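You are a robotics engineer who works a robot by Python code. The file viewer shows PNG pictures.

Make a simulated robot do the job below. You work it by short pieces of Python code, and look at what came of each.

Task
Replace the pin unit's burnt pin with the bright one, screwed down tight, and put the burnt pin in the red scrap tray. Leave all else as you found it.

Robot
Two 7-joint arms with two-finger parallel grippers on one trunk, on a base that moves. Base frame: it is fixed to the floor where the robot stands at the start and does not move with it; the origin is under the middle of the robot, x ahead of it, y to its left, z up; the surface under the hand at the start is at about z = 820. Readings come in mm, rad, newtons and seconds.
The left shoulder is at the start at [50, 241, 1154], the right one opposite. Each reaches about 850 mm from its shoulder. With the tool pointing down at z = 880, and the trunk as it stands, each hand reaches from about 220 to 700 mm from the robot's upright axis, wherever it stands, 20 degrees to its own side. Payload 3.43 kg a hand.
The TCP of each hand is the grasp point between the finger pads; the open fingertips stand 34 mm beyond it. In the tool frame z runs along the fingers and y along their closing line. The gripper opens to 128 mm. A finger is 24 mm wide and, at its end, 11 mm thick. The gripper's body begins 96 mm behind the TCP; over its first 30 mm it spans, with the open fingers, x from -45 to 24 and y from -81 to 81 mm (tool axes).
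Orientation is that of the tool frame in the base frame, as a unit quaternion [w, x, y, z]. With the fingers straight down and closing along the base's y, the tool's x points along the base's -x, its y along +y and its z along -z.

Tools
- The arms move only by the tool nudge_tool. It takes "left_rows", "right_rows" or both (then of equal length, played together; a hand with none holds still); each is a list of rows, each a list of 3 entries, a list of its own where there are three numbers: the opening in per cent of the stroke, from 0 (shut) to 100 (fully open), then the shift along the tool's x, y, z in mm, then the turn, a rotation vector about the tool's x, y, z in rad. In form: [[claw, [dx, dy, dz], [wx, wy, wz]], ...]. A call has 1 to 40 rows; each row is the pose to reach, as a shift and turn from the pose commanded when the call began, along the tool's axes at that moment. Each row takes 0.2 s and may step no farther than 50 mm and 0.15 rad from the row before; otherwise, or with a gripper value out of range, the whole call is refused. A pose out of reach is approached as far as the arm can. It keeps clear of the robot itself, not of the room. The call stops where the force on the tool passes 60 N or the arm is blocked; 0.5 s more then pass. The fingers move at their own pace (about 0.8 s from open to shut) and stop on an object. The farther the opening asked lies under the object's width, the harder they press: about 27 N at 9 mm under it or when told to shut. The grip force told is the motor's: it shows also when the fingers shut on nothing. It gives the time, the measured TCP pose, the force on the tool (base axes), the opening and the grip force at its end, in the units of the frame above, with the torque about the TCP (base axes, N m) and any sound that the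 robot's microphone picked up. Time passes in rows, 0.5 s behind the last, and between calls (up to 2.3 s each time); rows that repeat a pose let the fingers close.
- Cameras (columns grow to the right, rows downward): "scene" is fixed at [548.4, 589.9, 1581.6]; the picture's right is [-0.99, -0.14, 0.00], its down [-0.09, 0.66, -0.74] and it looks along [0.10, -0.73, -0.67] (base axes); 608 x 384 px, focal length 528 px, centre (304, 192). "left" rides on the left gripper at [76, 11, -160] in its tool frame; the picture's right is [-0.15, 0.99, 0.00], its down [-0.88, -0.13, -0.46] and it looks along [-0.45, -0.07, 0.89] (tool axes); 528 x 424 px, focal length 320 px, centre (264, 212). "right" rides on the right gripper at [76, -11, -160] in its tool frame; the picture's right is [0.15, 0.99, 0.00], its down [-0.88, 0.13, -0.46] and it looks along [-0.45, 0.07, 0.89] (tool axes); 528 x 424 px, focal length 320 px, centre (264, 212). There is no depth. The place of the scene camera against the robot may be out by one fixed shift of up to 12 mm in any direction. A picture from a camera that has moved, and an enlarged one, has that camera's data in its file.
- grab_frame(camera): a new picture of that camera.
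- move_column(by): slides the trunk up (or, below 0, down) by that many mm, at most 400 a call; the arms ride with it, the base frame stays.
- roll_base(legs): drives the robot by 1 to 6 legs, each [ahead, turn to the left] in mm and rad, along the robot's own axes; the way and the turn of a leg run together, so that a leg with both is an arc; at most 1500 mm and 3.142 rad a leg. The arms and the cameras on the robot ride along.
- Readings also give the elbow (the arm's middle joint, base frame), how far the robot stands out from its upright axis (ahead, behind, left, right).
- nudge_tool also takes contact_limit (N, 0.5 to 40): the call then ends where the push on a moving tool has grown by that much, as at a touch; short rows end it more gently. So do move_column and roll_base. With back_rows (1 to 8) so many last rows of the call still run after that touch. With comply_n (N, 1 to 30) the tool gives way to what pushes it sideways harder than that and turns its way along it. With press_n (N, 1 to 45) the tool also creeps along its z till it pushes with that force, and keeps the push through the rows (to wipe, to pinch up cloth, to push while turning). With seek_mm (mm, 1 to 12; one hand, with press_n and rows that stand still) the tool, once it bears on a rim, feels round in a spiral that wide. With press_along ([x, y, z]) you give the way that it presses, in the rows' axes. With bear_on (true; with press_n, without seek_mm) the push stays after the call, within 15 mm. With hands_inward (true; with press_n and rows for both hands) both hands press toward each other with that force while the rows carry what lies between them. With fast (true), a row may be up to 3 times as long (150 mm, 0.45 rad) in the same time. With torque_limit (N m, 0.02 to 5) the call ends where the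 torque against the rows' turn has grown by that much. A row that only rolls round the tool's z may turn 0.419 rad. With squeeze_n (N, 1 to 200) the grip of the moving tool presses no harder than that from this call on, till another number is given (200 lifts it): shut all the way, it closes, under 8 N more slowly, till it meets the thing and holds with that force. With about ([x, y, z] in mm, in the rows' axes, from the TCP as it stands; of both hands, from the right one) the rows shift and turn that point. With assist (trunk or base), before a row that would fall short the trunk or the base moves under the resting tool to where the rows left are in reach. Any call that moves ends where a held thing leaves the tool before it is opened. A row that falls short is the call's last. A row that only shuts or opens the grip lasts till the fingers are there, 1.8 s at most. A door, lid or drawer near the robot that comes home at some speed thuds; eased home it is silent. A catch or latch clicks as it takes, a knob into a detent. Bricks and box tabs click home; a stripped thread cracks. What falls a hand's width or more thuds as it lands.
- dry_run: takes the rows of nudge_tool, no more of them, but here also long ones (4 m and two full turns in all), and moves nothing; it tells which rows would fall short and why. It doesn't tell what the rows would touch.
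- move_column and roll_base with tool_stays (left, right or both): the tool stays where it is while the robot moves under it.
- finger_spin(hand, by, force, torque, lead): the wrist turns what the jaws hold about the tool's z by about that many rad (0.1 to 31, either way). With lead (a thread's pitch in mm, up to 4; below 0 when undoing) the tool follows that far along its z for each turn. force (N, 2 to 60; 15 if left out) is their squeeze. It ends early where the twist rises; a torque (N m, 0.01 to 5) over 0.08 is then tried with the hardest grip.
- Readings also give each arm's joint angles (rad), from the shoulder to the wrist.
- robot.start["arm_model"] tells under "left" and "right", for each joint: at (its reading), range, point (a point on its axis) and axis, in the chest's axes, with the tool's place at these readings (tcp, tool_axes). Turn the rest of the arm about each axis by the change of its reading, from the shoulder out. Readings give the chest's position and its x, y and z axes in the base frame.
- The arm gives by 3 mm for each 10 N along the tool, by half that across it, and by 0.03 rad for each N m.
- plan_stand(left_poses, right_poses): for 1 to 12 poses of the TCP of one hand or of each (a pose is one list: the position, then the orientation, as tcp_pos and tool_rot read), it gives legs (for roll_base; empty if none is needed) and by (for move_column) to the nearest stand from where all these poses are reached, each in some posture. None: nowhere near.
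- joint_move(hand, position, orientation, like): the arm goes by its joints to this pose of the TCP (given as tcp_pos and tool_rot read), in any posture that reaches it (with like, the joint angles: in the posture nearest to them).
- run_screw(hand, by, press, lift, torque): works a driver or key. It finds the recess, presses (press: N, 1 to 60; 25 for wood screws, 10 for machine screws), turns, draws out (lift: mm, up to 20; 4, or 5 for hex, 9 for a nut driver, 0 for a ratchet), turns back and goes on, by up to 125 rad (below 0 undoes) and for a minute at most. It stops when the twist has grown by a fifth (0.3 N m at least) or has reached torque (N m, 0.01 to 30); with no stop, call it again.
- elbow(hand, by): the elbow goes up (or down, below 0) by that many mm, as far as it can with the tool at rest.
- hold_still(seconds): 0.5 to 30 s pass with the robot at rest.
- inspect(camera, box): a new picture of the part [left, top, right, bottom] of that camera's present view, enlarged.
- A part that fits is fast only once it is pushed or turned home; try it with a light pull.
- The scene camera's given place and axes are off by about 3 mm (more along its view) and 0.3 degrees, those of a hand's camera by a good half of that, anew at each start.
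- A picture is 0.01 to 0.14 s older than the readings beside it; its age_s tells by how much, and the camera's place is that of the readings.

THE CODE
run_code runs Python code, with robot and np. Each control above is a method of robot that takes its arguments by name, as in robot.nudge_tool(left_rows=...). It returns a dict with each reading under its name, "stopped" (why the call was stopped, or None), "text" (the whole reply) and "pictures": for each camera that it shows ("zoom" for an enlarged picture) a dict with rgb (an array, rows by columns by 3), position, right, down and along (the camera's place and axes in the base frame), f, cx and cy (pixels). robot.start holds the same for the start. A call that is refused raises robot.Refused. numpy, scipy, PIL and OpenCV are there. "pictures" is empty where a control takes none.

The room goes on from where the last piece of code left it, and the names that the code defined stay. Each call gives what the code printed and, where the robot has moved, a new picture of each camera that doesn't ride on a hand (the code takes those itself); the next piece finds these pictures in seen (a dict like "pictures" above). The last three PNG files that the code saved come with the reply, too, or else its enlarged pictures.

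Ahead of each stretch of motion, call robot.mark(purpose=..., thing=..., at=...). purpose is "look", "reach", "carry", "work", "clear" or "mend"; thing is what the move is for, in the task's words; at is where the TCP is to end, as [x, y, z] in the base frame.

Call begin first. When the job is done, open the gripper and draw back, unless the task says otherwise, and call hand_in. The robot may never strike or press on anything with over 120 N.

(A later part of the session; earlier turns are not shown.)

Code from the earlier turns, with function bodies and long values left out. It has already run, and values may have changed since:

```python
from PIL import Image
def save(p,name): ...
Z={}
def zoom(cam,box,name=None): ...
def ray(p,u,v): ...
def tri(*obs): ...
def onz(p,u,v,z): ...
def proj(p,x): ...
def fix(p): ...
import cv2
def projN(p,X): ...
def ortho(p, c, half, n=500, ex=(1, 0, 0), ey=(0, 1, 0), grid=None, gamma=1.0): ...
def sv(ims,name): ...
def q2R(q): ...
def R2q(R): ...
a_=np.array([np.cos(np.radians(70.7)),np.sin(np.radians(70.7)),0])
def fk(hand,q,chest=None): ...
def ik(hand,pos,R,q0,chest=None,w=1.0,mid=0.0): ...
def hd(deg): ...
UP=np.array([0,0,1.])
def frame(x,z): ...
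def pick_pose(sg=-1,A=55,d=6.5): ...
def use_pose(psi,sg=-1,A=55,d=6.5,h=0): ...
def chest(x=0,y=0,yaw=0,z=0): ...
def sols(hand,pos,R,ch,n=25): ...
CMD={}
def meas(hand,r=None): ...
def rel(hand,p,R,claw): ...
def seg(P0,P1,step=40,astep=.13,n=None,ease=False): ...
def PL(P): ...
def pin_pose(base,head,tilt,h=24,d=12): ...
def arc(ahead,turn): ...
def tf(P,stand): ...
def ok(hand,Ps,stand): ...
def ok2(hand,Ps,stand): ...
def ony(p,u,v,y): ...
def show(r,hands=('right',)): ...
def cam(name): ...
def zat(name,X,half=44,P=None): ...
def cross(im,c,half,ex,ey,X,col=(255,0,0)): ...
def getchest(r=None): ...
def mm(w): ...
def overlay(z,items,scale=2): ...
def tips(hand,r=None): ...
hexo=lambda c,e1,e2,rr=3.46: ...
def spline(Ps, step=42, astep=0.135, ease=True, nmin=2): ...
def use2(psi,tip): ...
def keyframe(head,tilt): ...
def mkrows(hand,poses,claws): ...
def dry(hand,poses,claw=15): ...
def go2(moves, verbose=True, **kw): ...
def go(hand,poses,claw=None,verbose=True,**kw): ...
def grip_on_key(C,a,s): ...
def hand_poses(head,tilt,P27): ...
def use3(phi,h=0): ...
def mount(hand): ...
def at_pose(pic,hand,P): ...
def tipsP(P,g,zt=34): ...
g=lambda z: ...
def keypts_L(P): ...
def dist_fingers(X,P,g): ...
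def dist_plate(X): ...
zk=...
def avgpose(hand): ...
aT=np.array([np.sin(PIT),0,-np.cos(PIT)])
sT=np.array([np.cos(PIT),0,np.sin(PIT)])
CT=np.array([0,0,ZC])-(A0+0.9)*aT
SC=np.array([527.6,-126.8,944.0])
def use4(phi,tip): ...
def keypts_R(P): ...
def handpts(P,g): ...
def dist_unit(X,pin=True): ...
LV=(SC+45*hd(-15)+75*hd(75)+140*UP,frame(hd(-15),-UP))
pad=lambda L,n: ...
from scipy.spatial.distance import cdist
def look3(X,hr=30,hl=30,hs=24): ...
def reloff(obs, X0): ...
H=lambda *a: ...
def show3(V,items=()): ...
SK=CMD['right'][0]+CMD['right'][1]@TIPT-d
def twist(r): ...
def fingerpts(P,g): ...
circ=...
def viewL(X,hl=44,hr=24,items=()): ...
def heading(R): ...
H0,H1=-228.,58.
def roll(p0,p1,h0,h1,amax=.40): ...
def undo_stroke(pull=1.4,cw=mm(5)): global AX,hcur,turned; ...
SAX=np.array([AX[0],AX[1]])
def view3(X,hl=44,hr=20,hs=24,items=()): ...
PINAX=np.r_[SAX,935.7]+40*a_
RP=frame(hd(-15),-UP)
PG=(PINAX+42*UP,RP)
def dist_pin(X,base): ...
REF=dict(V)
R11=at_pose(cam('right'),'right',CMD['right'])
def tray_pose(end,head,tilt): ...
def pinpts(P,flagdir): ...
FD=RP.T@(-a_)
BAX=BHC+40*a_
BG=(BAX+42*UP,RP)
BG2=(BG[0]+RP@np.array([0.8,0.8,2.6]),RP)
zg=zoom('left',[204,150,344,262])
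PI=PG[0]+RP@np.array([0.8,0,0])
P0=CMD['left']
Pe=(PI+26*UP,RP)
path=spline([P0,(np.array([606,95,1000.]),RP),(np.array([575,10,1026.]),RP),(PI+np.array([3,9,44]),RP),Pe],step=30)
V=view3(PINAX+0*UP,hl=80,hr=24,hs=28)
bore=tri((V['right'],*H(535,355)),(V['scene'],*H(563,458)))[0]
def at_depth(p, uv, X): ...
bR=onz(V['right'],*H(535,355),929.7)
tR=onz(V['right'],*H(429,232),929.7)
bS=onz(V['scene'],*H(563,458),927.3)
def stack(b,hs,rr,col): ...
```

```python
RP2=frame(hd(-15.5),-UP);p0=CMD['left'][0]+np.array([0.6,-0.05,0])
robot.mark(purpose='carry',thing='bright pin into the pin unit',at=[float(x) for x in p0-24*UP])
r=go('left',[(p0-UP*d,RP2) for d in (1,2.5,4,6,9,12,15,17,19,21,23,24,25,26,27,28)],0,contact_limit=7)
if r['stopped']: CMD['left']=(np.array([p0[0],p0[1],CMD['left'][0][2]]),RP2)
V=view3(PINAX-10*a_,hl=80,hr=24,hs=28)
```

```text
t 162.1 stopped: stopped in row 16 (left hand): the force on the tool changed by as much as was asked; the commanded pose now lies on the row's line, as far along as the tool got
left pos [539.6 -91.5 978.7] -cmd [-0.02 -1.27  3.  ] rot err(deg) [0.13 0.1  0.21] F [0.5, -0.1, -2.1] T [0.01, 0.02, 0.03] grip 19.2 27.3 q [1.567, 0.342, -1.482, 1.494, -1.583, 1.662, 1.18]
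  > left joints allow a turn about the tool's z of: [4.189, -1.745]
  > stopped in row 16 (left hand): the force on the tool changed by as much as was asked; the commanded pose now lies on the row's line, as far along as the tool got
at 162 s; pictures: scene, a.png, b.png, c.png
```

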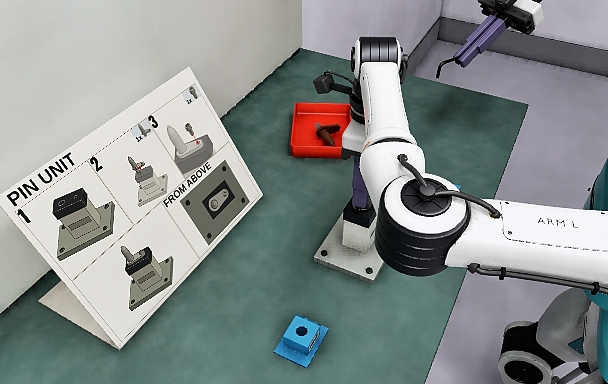

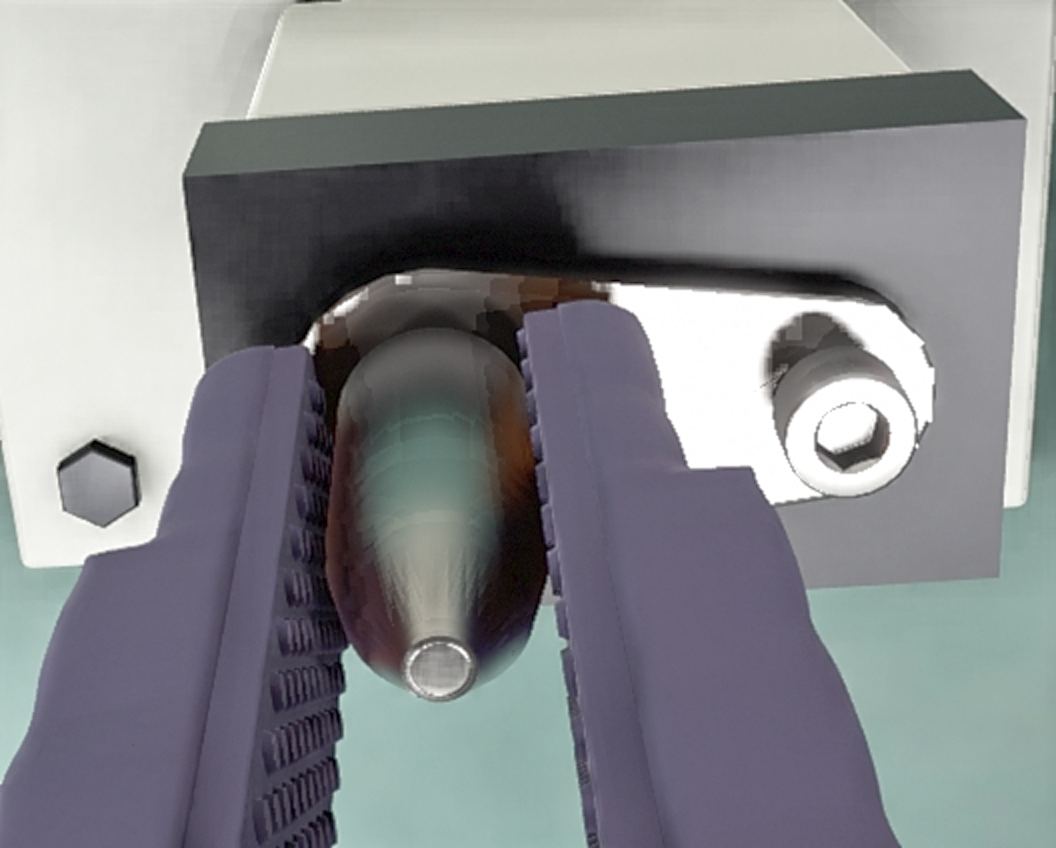

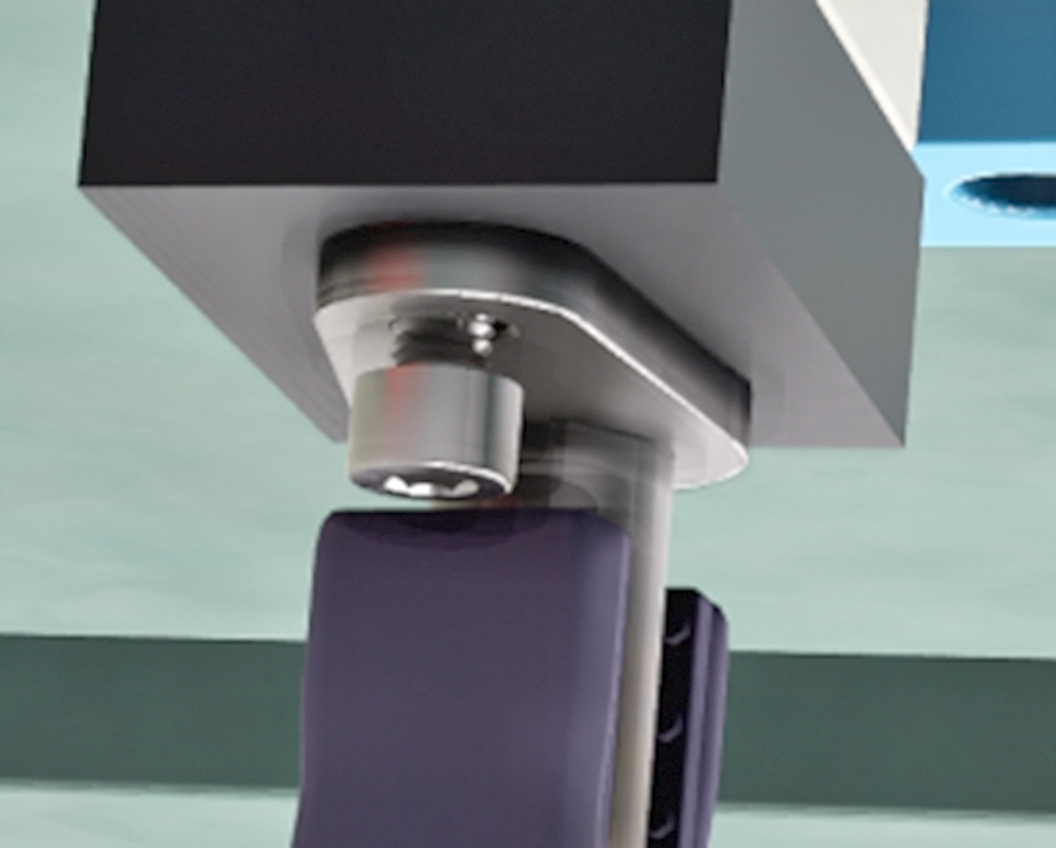

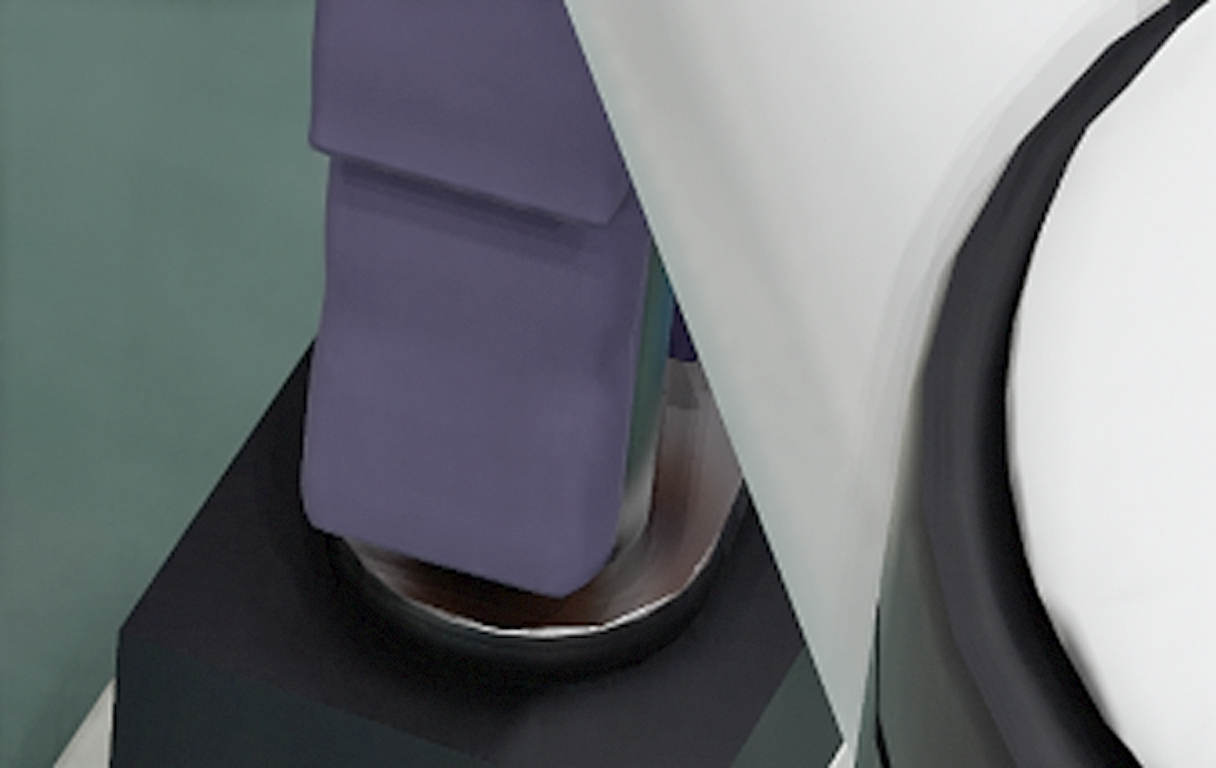

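```python
RP3=frame(hd(-14.2),-UP);p0=CMD['left'][0]
r=go('left',[(p0-0.5*UP,RP3)]*2,0)
BOXS=list(proj(at_pose(R11,'right',CMD['right']),np.r_[SAX,940]));BOXS=[BOXS[0]-18,BOXS[1]-14,BOXS[0]+18,BOXS[1]+15]
zs=at_pose(zoom('right',BOXS),'right',CMD['right'])
Image.fromarray(overlay(zs,stack(tR,[6],5,(255,0,0))+stack(tR,[18.5],6.5,(0,255,0)))).save('a.png')
save({'rgb':g(zat('left',np.r_[SAX,940],30))},'b.png')
```

```text
t 162.5 stopped: None
left pos [539.7 -91.5 978.6] -cmd [ 0.08 -1.27  0.4 ] rot err(deg) [0.   0.   0.31] F [0.7, 0.4, -0.4] T [-0.04, 0.07, -0.02] grip 19.2 27.3 q [1.567, 0.342, -1.48, 1.494, -1.581, 1.662, 1.199]
  > left joints allow a turn about the tool's z of: [4.189, -1.745]
at 163 s; pictures: scene, a.png, b.png
```

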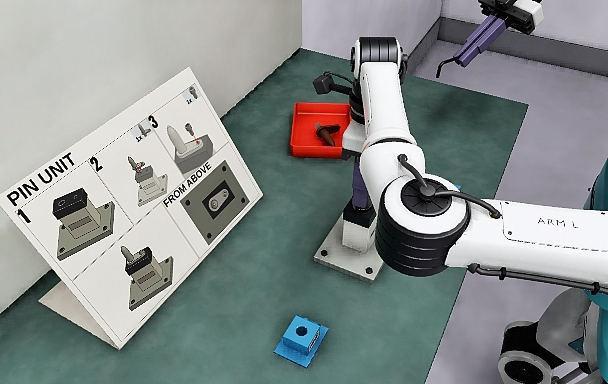

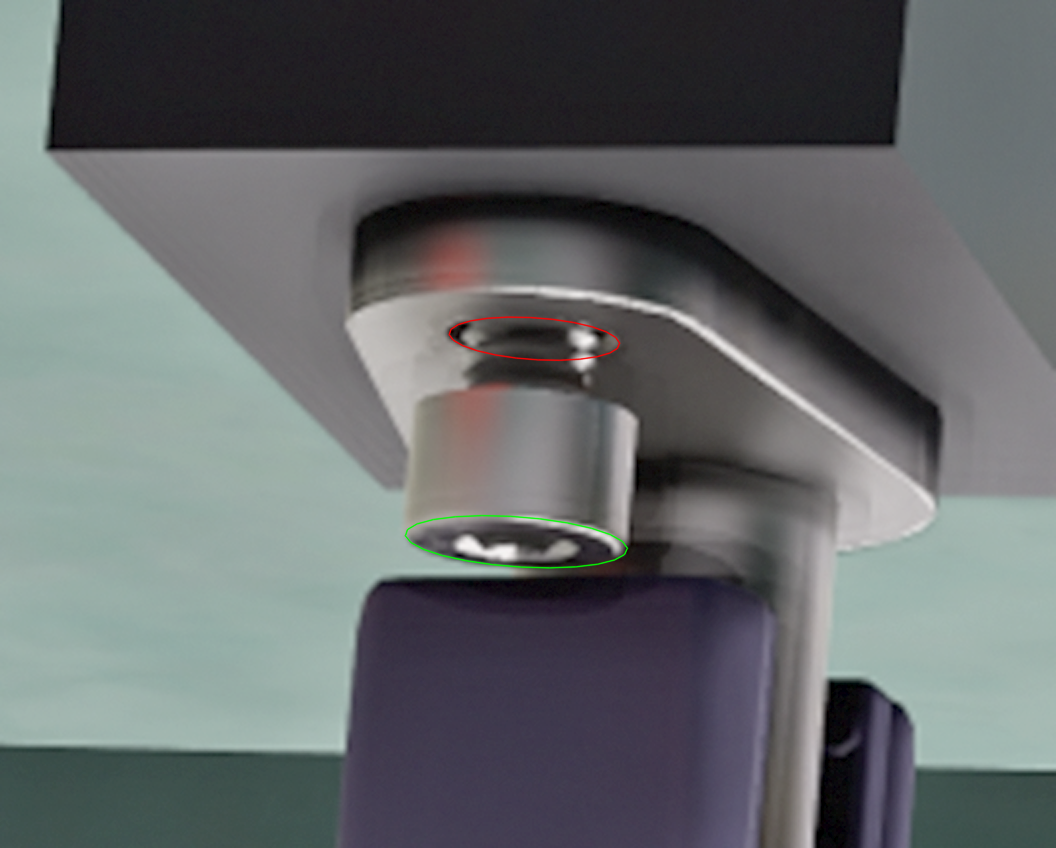

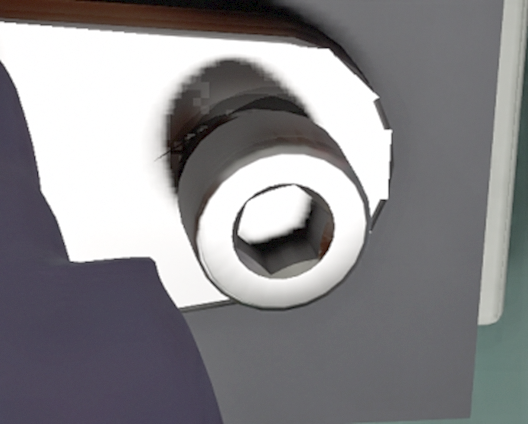

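```python
P0=CMD['left']
robot.mark(purpose='clear',thing='bright pin',at=[float(x) for x in P0[0]+58*UP])
r=go('left',[P0],mm(27),verbose=False)
AX=np.r_[SAX,970.5+4.5];RH=frame(hd(H1),-UP);ml=seg(P0,(AX,RH),n=10)
path=spline([P0,(P0[0]+45*UP,P0[1]),(np.r_[(P0[0][:2]+SAX)/2,1042],ml[3][1]),(np.r_[SAX,1020],ml[8][1]),(AX+12*UP,RH),(AX,RH)],step=26)
nn=len(path);cl=[mm(27)]*(nn//2)+[mm(20)]*(nn-nn//2)
print([round(dist_pin(fingerpts(P,c*1.28),PINAX)) for P,c in zip(path,cl)])
robot.mark(purpose='reach',thing='screw',at=[float(x) for x in AX])
r=go('left',path,cl)
a,b=viewL(np.r_[SAX,948],hl=44,hr=20,items=tipsP(CMD['left'],20)+[(circ(np.r_[SAX,948.2],6.5),(255,0,0))])
```

```text
[3, 3, 10, 11, 14, 17, 17, 16, 16, 19, 21, 17, 17, 17]
t 166.5 stopped: None
left pos [ 525.7 -127.1  975.4] -cmd [0.68 0.62 0.4 ] rot err(deg) [ 0.31 -0.09  0.25] F [0.6, 0.0, 0.0] T [-0.01, 0.0, 0.04] grip 20.5 0.1 q [1.583, 0.227, -1.513, 1.417, -1.571, 1.637, 2.499]
  > left joints allow a turn about the tool's z of: [5.411, -0.524]
at 167 s; pictures: scene, a.png, b.png
```

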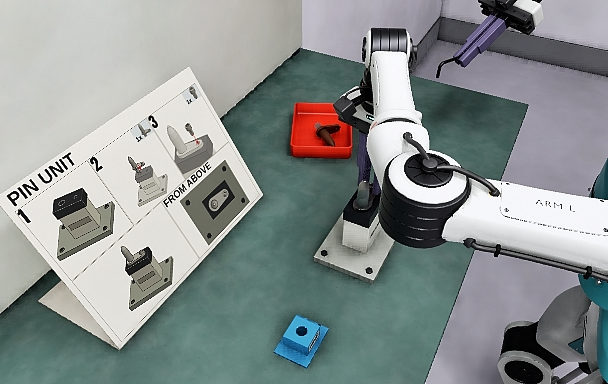

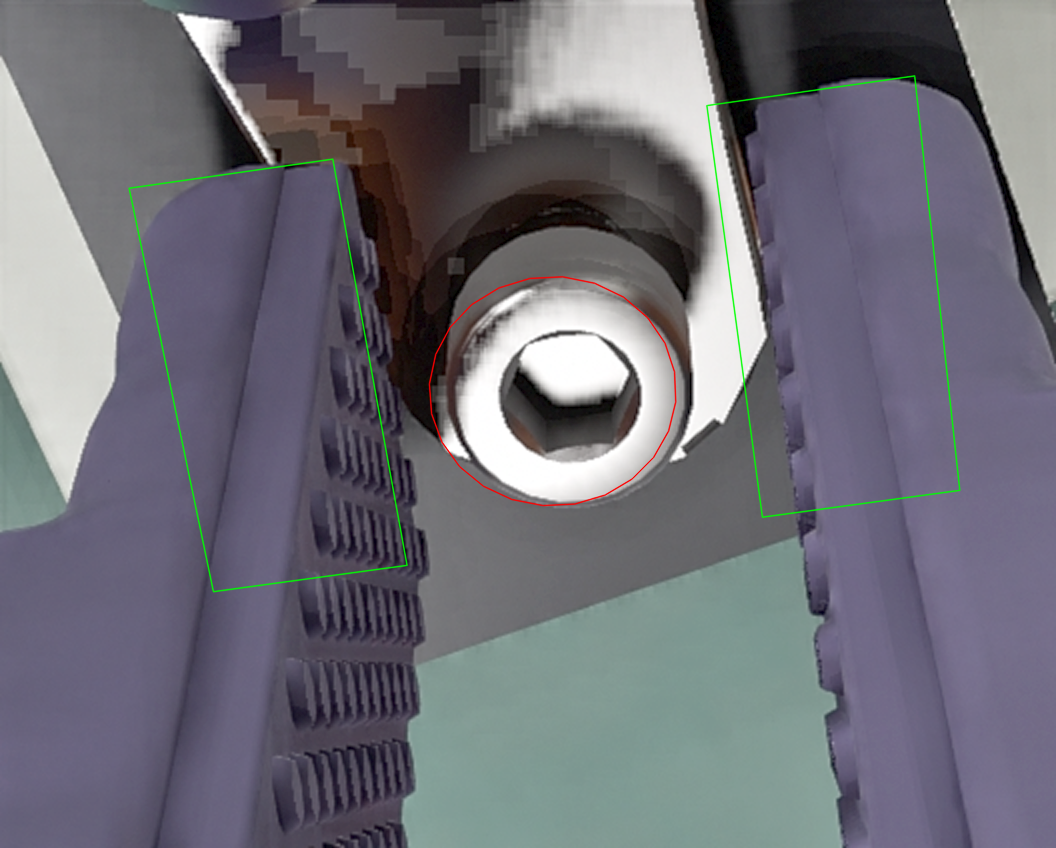

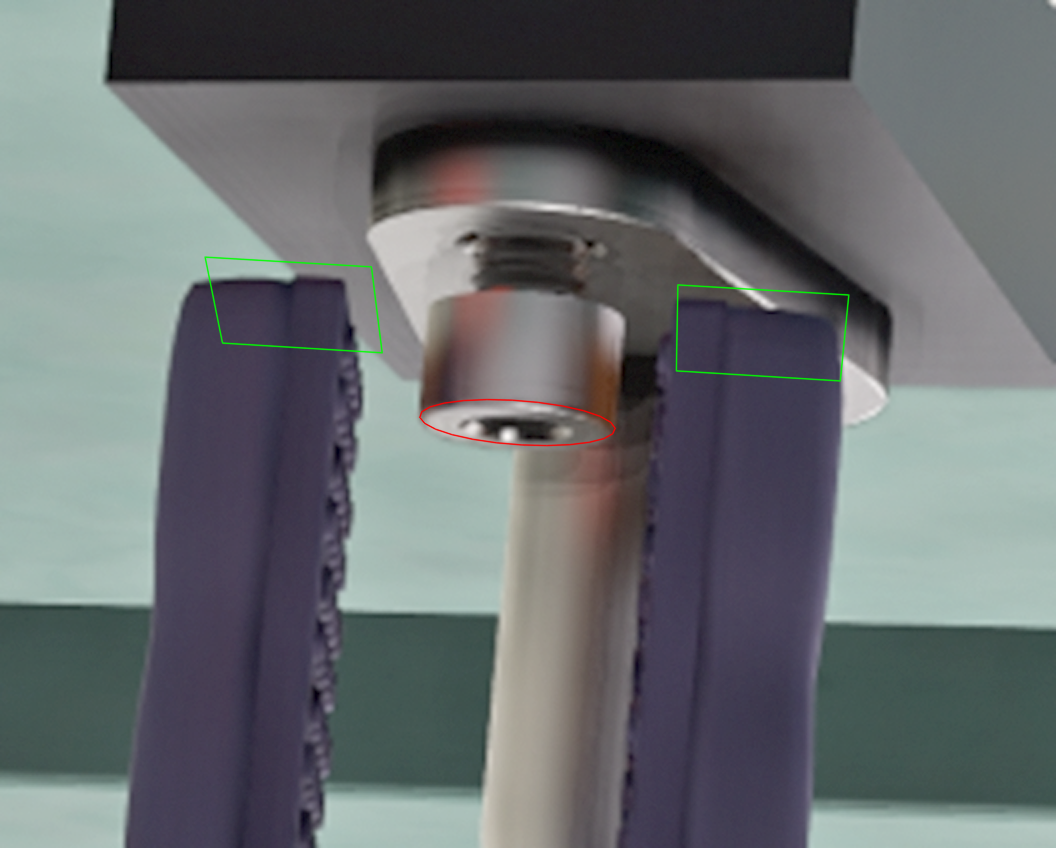

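```python
AX=AX+RH@np.array([0,-0.85,0.4]);hcur=H1;inturn=0
robot.mark(purpose='work',thing='screw of the bright pin',at=[float(x) for x in AX-4.5*UP])
def in_stroke(first=False,push=0.7,tl=0.15,hend=None):
    global hcur,AX,inturn
    hend=H0 if hend is None else hend
    lead=1.25*(H1-hend)/360;P=CMD['left'];RH=frame(hd(H1),-UP)
    if first: r=go('left',[(AX,RH)]*3,[mm(17),mm(17),mm(6)],verbose=False)
    else:
        back=roll(P[0],AX,hcur,H1)
        r=go('left',[P]+back+[back[-1]]*2,[mm(19.5)]*(len(back)+2)+[mm(6)],verbose=False)
    fw=roll(AX-push*UP,AX-UP*(lead+push),H1,hend)
    r=go('left',fw,mm(6),torque_limit=tl)
    h=heading(meas('left')[1]);h=h-360 if h>H1+20 else h
    if r['stopped']:
        done=H1-h;CMD['left']=(np.r_[AX[:2],meas('left')[0][2]-.4],frame(hd(h),-UP));hcur=h
    else: done=H1-hend;hcur=hend
    AX=AX-UP*1.25*done/360;inturn+=done/360;print('   turned in',round(inturn,2),'heading',round(h,1));return r
def sidepic(hs=(14,18.5)):
    zs=at_pose(zoom('right',BOXS),'right',CMD['right'])
    return overlay(zs,stack(tR,hs,6.5,(0,255,0)))[150:700,300:760]
r=in_stroke(first=True)
sv([sidepic()],'a.png')
```

```text
t 171.3 stopped: None
left pos [ 525.3 -126.8  974.4] -cmd [1.   0.47 1.49] rot err(deg) [-0.05 -0.1   0.1 ] F [1.8, -2.6, 2.3] T [-0.04, -0.04, -0.01] grip 12.3 15.7 q [1.576, 0.234, -1.51, 1.429, -1.576, 1.634, -2.489]
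  > left joints allow a turn about the tool's z of: [0.524, -5.411]
   turned in 0.79 heading -227.9
at 171 s; pictures: scene, a.png
```

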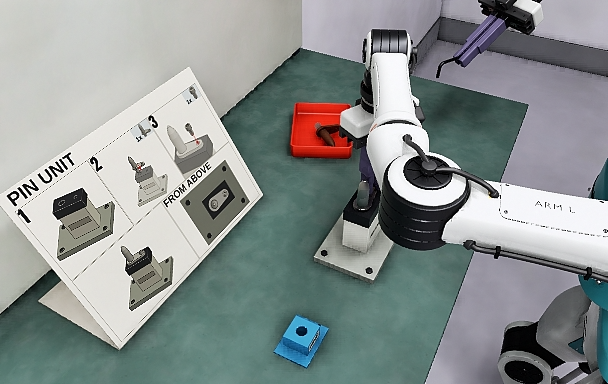

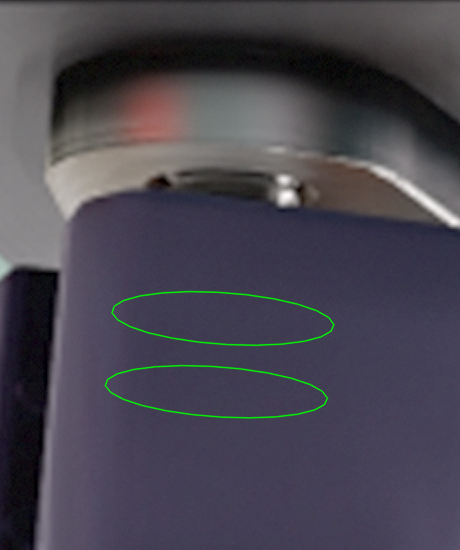

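```python
PICS=[]
def in_stroke(push=0.6,tl=0.15,hend=None):
    global hcur,AX,inturn
    hend=H0 if hend is None else hend
    lead=1.25*(H1-hend)/360;P=CMD['left']
    back=roll(P[0],AX,hcur,H1)
    r=go('left',[P]+back+[back[-1]],[mm(19.5)]*(len(back)+1)+[mm(6)],verbose=False)
    PICS.append(sidepic())
    fw=roll(AX-push*UP,AX-UP*(lead+push),H1,hend)
    r=go('left',fw,mm(6),torque_limit=tl)
    h=heading(meas('left')[1]);h=h-360 if h>H1+20 else h
    if r['stopped']:
        done=H1-h;CMD['left']=(np.r_[AX[:2],meas('left')[0][2]-.4],frame(hd(h),-UP));hcur=h
    else: done=H1-hend;hcur=hend
    AX=AX-UP*1.25*done/360;inturn+=done/360;print('   turned in',round(inturn,2),'heading',round(h,1));return r
AX=AX+np.array([0.15,-0.2,0])
for i in range(2):
    r=in_stroke()
    if r['stopped']: break
sv(PICS,'a.png')
```

```text
t 179.1 stopped: None
left pos [ 524.6 -127.5  974.2] -cmd [ 0.15 -0.03  2.19] rot err(deg) [-0.05 -0.1  -0.05] F [0.6, -2.5, 2.4] T [-0.12, -0.07, 0.04] grip 12.0 15.4 q [1.571, 0.234, -1.515, 1.429, -1.581, 1.627, -2.491]
  > left joints allow a turn about the tool's z of: [0.524, -5.411]
   turned in 1.59 heading -228.1
t 187.0 stopped: None
left pos [ 524.8 -127.9  970.5] -cmd [ 0.35 -0.43 -0.52] rot err(deg) [ 0.2   0.16 -0.16] F [1.0, -2.8, 0.3] T [-0.04, 0.01, -0.03] grip 11.9 16.7 q [1.569, 0.232, -1.511, 1.426, -1.58, 1.63, -2.494]
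  > left joints allow a turn about the tool's z of: [0.524, -5.411]
   turned in 2.38 heading -228.2
at 187 s; pictures: scene, a.png
```

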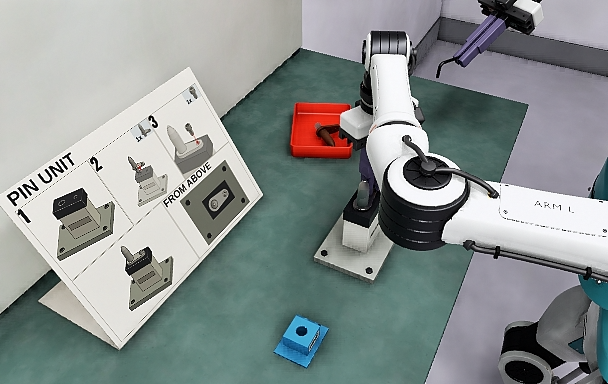

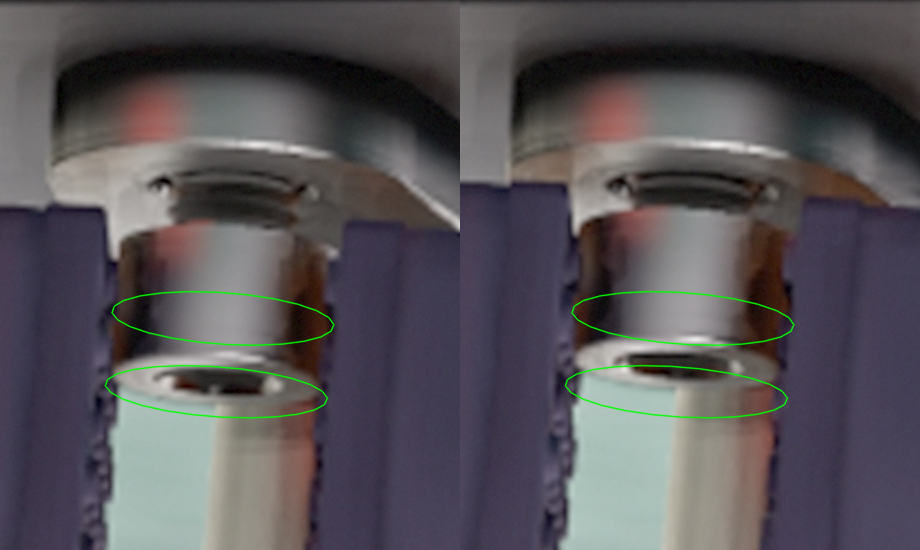

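```python
AX=AX+np.array([0.1,-0.2,0.7]);PICS=[]
for i in range(3):
    r=in_stroke(push=0.0,tl=0.14)
    if r['stopped'] or inturn>3.9: break
sv(PICS,'a.png')
```

```text
t 194.9 stopped: None
left pos [ 524.1 -127.8  973.2] -cmd [-0.45 -0.13  1.87] rot err(deg) [ 0.1  -0.05  0.1 ] F [1.1, -2.5, -0.9] T [-0.01, 0.0, 0.01] grip 12.3 17.3 q [1.569, 0.232, -1.518, 1.429, -1.583, 1.623, -2.491]
  > left joints allow a turn about the tool's z of: [0.524, -5.411]
   turned in 3.18 heading -227.9
t 203.2 stopped: None
left pos [ 524.7 -127.5  970.7] -cmd [0.15 0.17 0.37] rot err(deg) [0.41 0.07 0.2 ] F [0.6, -0.3, -0.2] T [0.02, 0.0, 0.0] grip 12.4 14.5 q [1.569, 0.227, -1.522, 1.419, -1.58, 1.623, -2.491]
  > left joints allow a turn about the tool's z of: [0.524, -5.411]
   turned in 3.97 heading -227.8
at 203 s; pictures: scene, a.png
```

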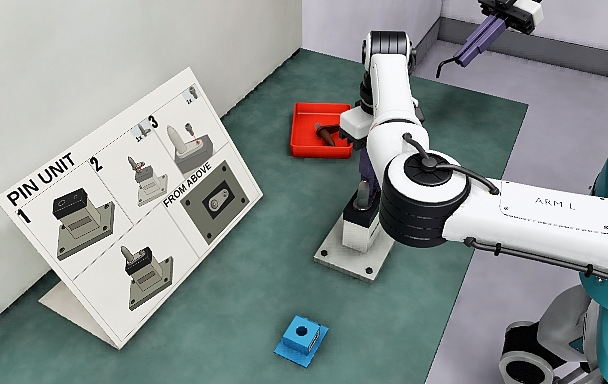

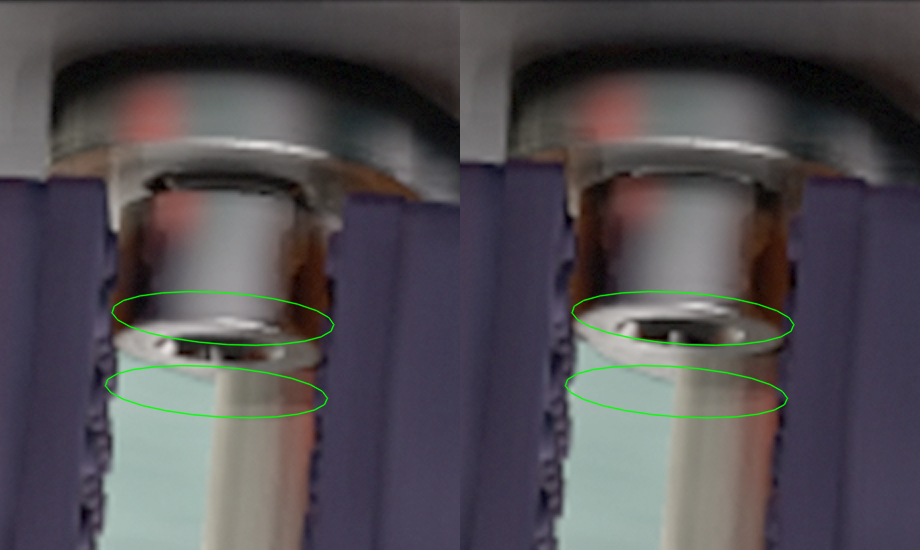

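```python
P=CMD['left'];back=roll(P[0],AX,hcur,-120)
r=go('left',[P]+back,mm(19.5));hcur=-120
X0=onz(Z['sg2r'],*H(524,431),0);o,dv=ray(Z['sg2r'],*H(524,431));tt=((tR-o)[:2]@dv[:2])/(dv[:2]@dv[:2]);X0=o+tt*dv;print('first head top',X0-tR)
zs=at_pose(zoom('right',BOXS),'right',CMD['right'])
i1=overlay(zs,[(circ(X0,6.5),(0,255,0))])[100:620,280:800]
def warp_to(src,dst):
    K=lambda p:np.array([[p['f'],0,p['cx']-.5],[0,p['f'],p['cy']-.5],[0,0,1]])
    q=dict(dst);q['rgb']=cv2.warpPerspective(src['rgb'],K(dst)@np.linalg.inv(K(src)),dst['rgb'].shape[1::-1],flags=cv2.INTER_CUBIC);return q
i0=overlay(warp_to(Z['sg2r'],zs),[(circ(X0,6.5),(0,255,0))])[100:620,280:800]
sv([i0,i1],'a.png')
save({'rgb':g(zat('left',np.r_[SAX,940],30))},'b.png')
```

```text
t 205.4 stopped: None
left pos [ 524.3 -127.1  970.7] -cmd [-0.25  0.57  0.37] rot err(deg) [0.1  0.06 0.26] F [-1.0, 0.0, -0.2] T [0.02, 0.01, -0.02] grip 19.2 0.1 q [1.56, 0.232, -1.511, 1.426, -1.588, 1.628, -0.602]
  > left joints allow a turn about the tool's z of: [2.269, -3.491]
first head top [ 0.02 -0.01 13.63]
at 205 s; pictures: scene, a.png, b.png
```

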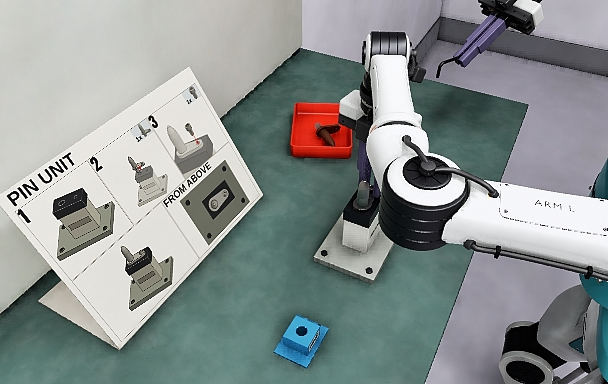

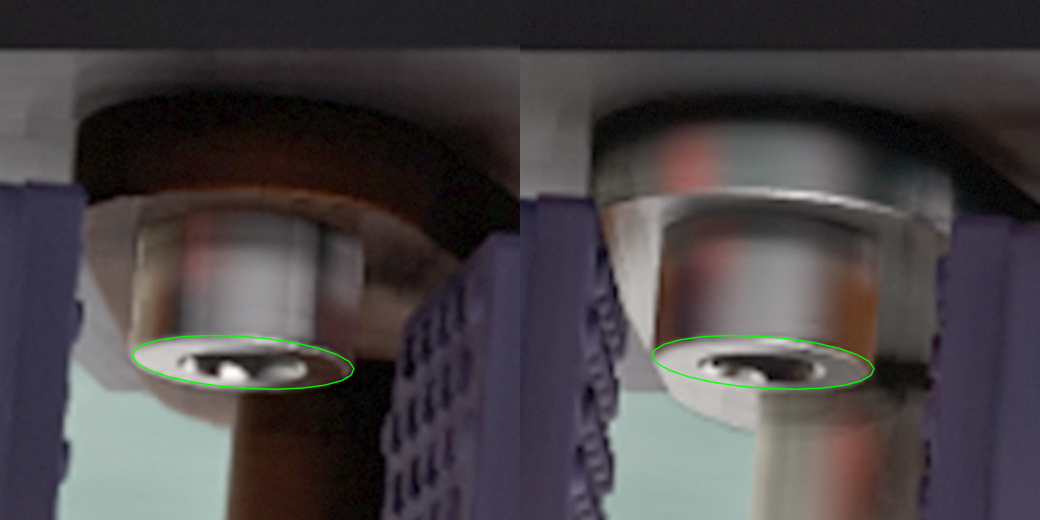

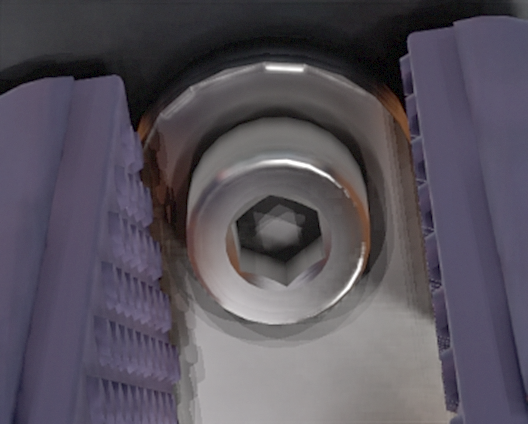

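```python
P=CMD['left']
r=go('left',[P],0,verbose=False)
r=go('left',roll(P[0],P[0]-0.2*UP,-120,-215,amax=.2),0,torque_limit=0.12)
h=heading(meas('left')[1]);h=h-360 if h>0 else h;hcur=h;print(h)
if r['stopped']: CMD['left']=(P[0].copy(),frame(hd(h),-UP))
zl=at_pose(zat('left',np.r_[SAX,940],26),'left',CMD['left'])
cS=np.r_[SAX,943.5]+CMD['left'][1]@np.array([0,1.7,0])
sv([ortho(zl,cS,10,grid=1)],'a.png')
```

```text
t 207.5 stopped: stopped in row 4 (left hand): the torque grew by the amount asked; the commanded pose is now the measured one
left pos [ 524.8 -127.5  970.7] -cmd [0.25 0.17 0.57] rot err(deg) [ 0.39 -0.38 71.58] F [0.0, 0.4, 0.0] T [-0.02, 0.06, -0.02] grip 11.8 27.2 q [1.564, 0.227, -1.515, 1.421, -1.588, 1.63, -1.018]
  > left joints allow a turn about the tool's z of: [1.92, -4.014]
  > stopped in row 4 (left hand): the torque grew by the amount asked; the commanded pose is now the measured one
-143.42098483819902
at 207 s; pictures: scene, a.png
```

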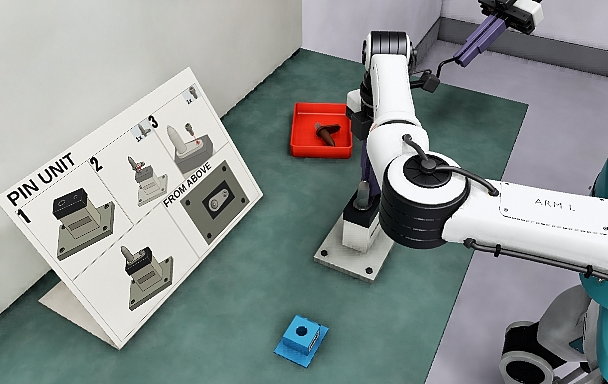

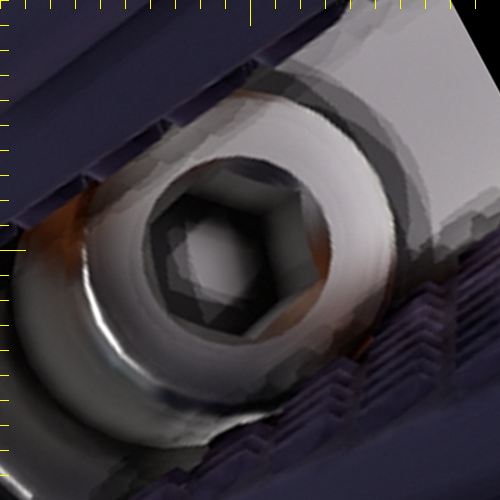

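```python
P=CMD['left']
robot.mark(purpose='clear',thing='screw',at=[float(x) for x in LV[0]])
r=go('left',[P],mm(20),verbose=False)
ml=seg(P,LV,n=10)
pl_=spline([P,(P[0]+50*UP,ml[0][1]),(P[0]+np.array([12,10,92]),ml[3][1]),LV],step=30)
PH=43.5
U0=use4(PH,SK+4*UP);P0=CMD['right']
pr_=spline([P0,(U0[0]+np.array([-45,-75,38]),U0[1]),(U0[0]+np.array([-6,-8,18]),U0[1]),U0],step=28)
n=max(len(pl_),len(pr_)+4);print(len(pl_),len(pr_))
pr_=[P0]*(n-len(pr_))+pr_;pl_=pad(pl_,n)
print([(round(dist_pin(fingerpts(B,20),PINAX)),round(dist_unit(keypts_R(A))),round(cdist(np.vstack([keypts_R(A),handpts(A,6)]),handpts(B,20)).min())) for A,B in zip(pr_,pl_)])
txt=robot.dry_run(left_rows=mkrows('left',pl_,[mm(20)]*n),right_rows=mkrows('right',pr_,[0]*n))['text'];print(txt)
```

```text
19 14
[(12, 190, 225), (14, 190, 231), (22, 190, 241), (25, 190, 251), (30, 190, 263), (35, 190, 258), (38, 189, 248), (41, 188, 235), (43, 186, 226), (46, 183, 206), (48, 169, 183), (51, 142, 163), (53, 116, 144), (55, 90, 128), (58, 66, 113), (60, 46, 96), (63, 33, 86), (66, 20, 90), (68, 11, 96)]
every row is in reach
at 208 s; pictures: scene
```

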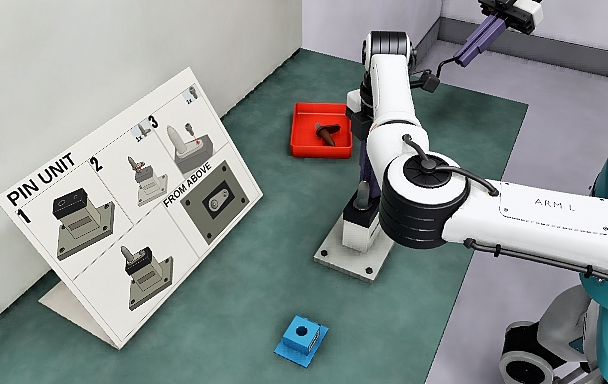

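```python
zk2=zoom('right',[200,120,340,232]);sv([g(zk),g(zk2)],'a.png')
zs_=zat('scene',CMD['right'][0]+CMD['right'][1]@(CT+20*aT+10*sT),40)
Image.fromarray(overlay(zs_,[(x+np.array([3,2,-2.3]),(255,0,0)) for x in keypts_R(CMD['right'])])).save('b.png')
```

```text
at 208 s; pictures: a.png, b.png
```

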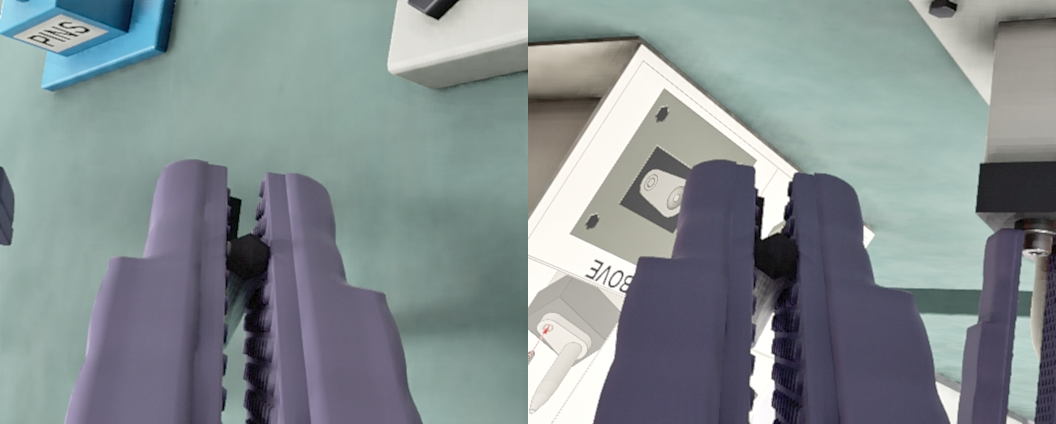

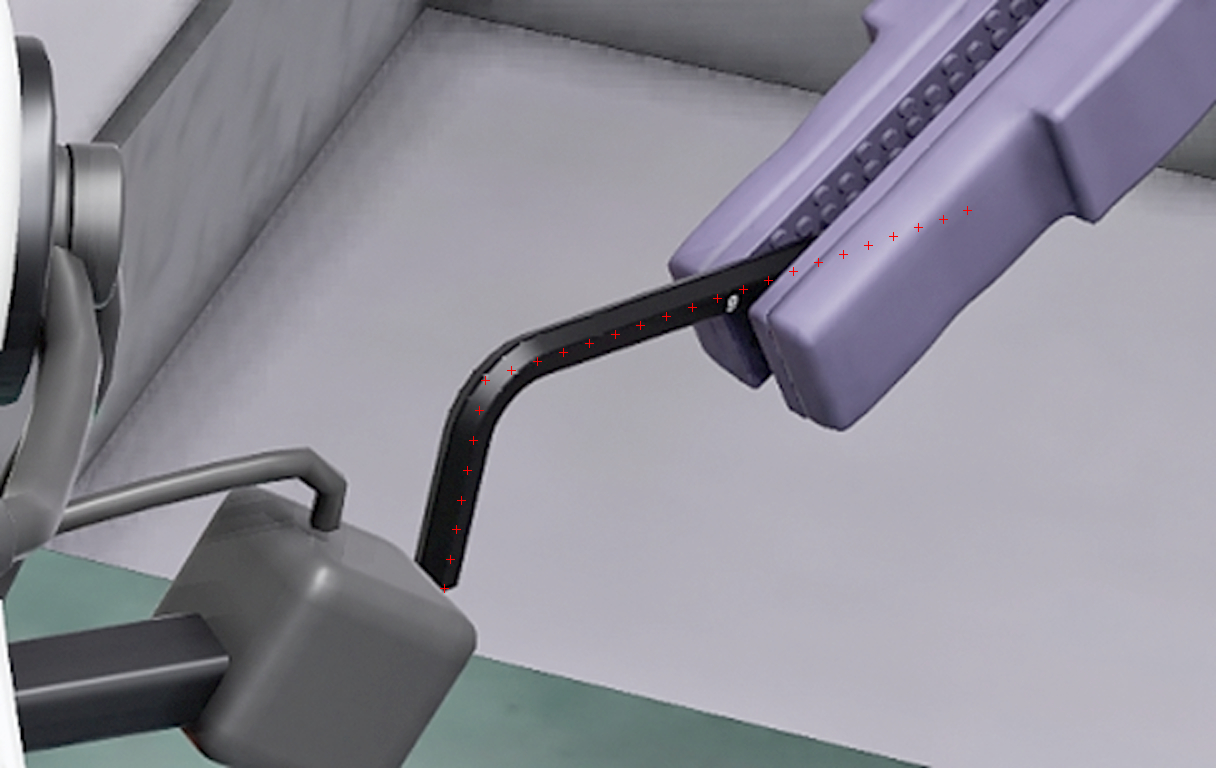

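```python
robot.mark(purpose='carry',thing='hex key to the screw',at=[float(x) for x in U0[0]])
r=go2({'left':(pl_,mm(20)),'right':(pr_,0)})
V=look3(SC+3*UP,30,22,22);show3(V)
```

```text
t 212.8 stopped: None
left pos [ 591.5  -66.5 1084.4] -cmd [ 1.02 -0.5   0.4 ] rot err(deg) [ 0.21 -0.14  0.18] F [-0.5, -0.5, -0.2] T [0.03, 0.0, 0.04] grip 19.6 0.0 q [1.77, 0.335, -1.47, 1.255, -1.443, 1.789, 0.976]
right pos [ 465.7 -182.3  989.1] -cmd [ 0.51 -0.03  1.74] rot err(deg) [ 0.6  -0.04 -0.07] F [0.7, -0.2, 0.2] T [-0.02, 0.01, 0.02] grip 5.0 27.1 q [1.346, 1.004, -1.581, 2.218, 1.087, -0.541, 0.335]
  > left joints allow a turn about the tool's z of: [3.84, -2.094]
  > right joints allow a turn about the tool's z of: [3.491, -5.236]
at 213 s; pictures: scene, a.png, b.png, c.png
```

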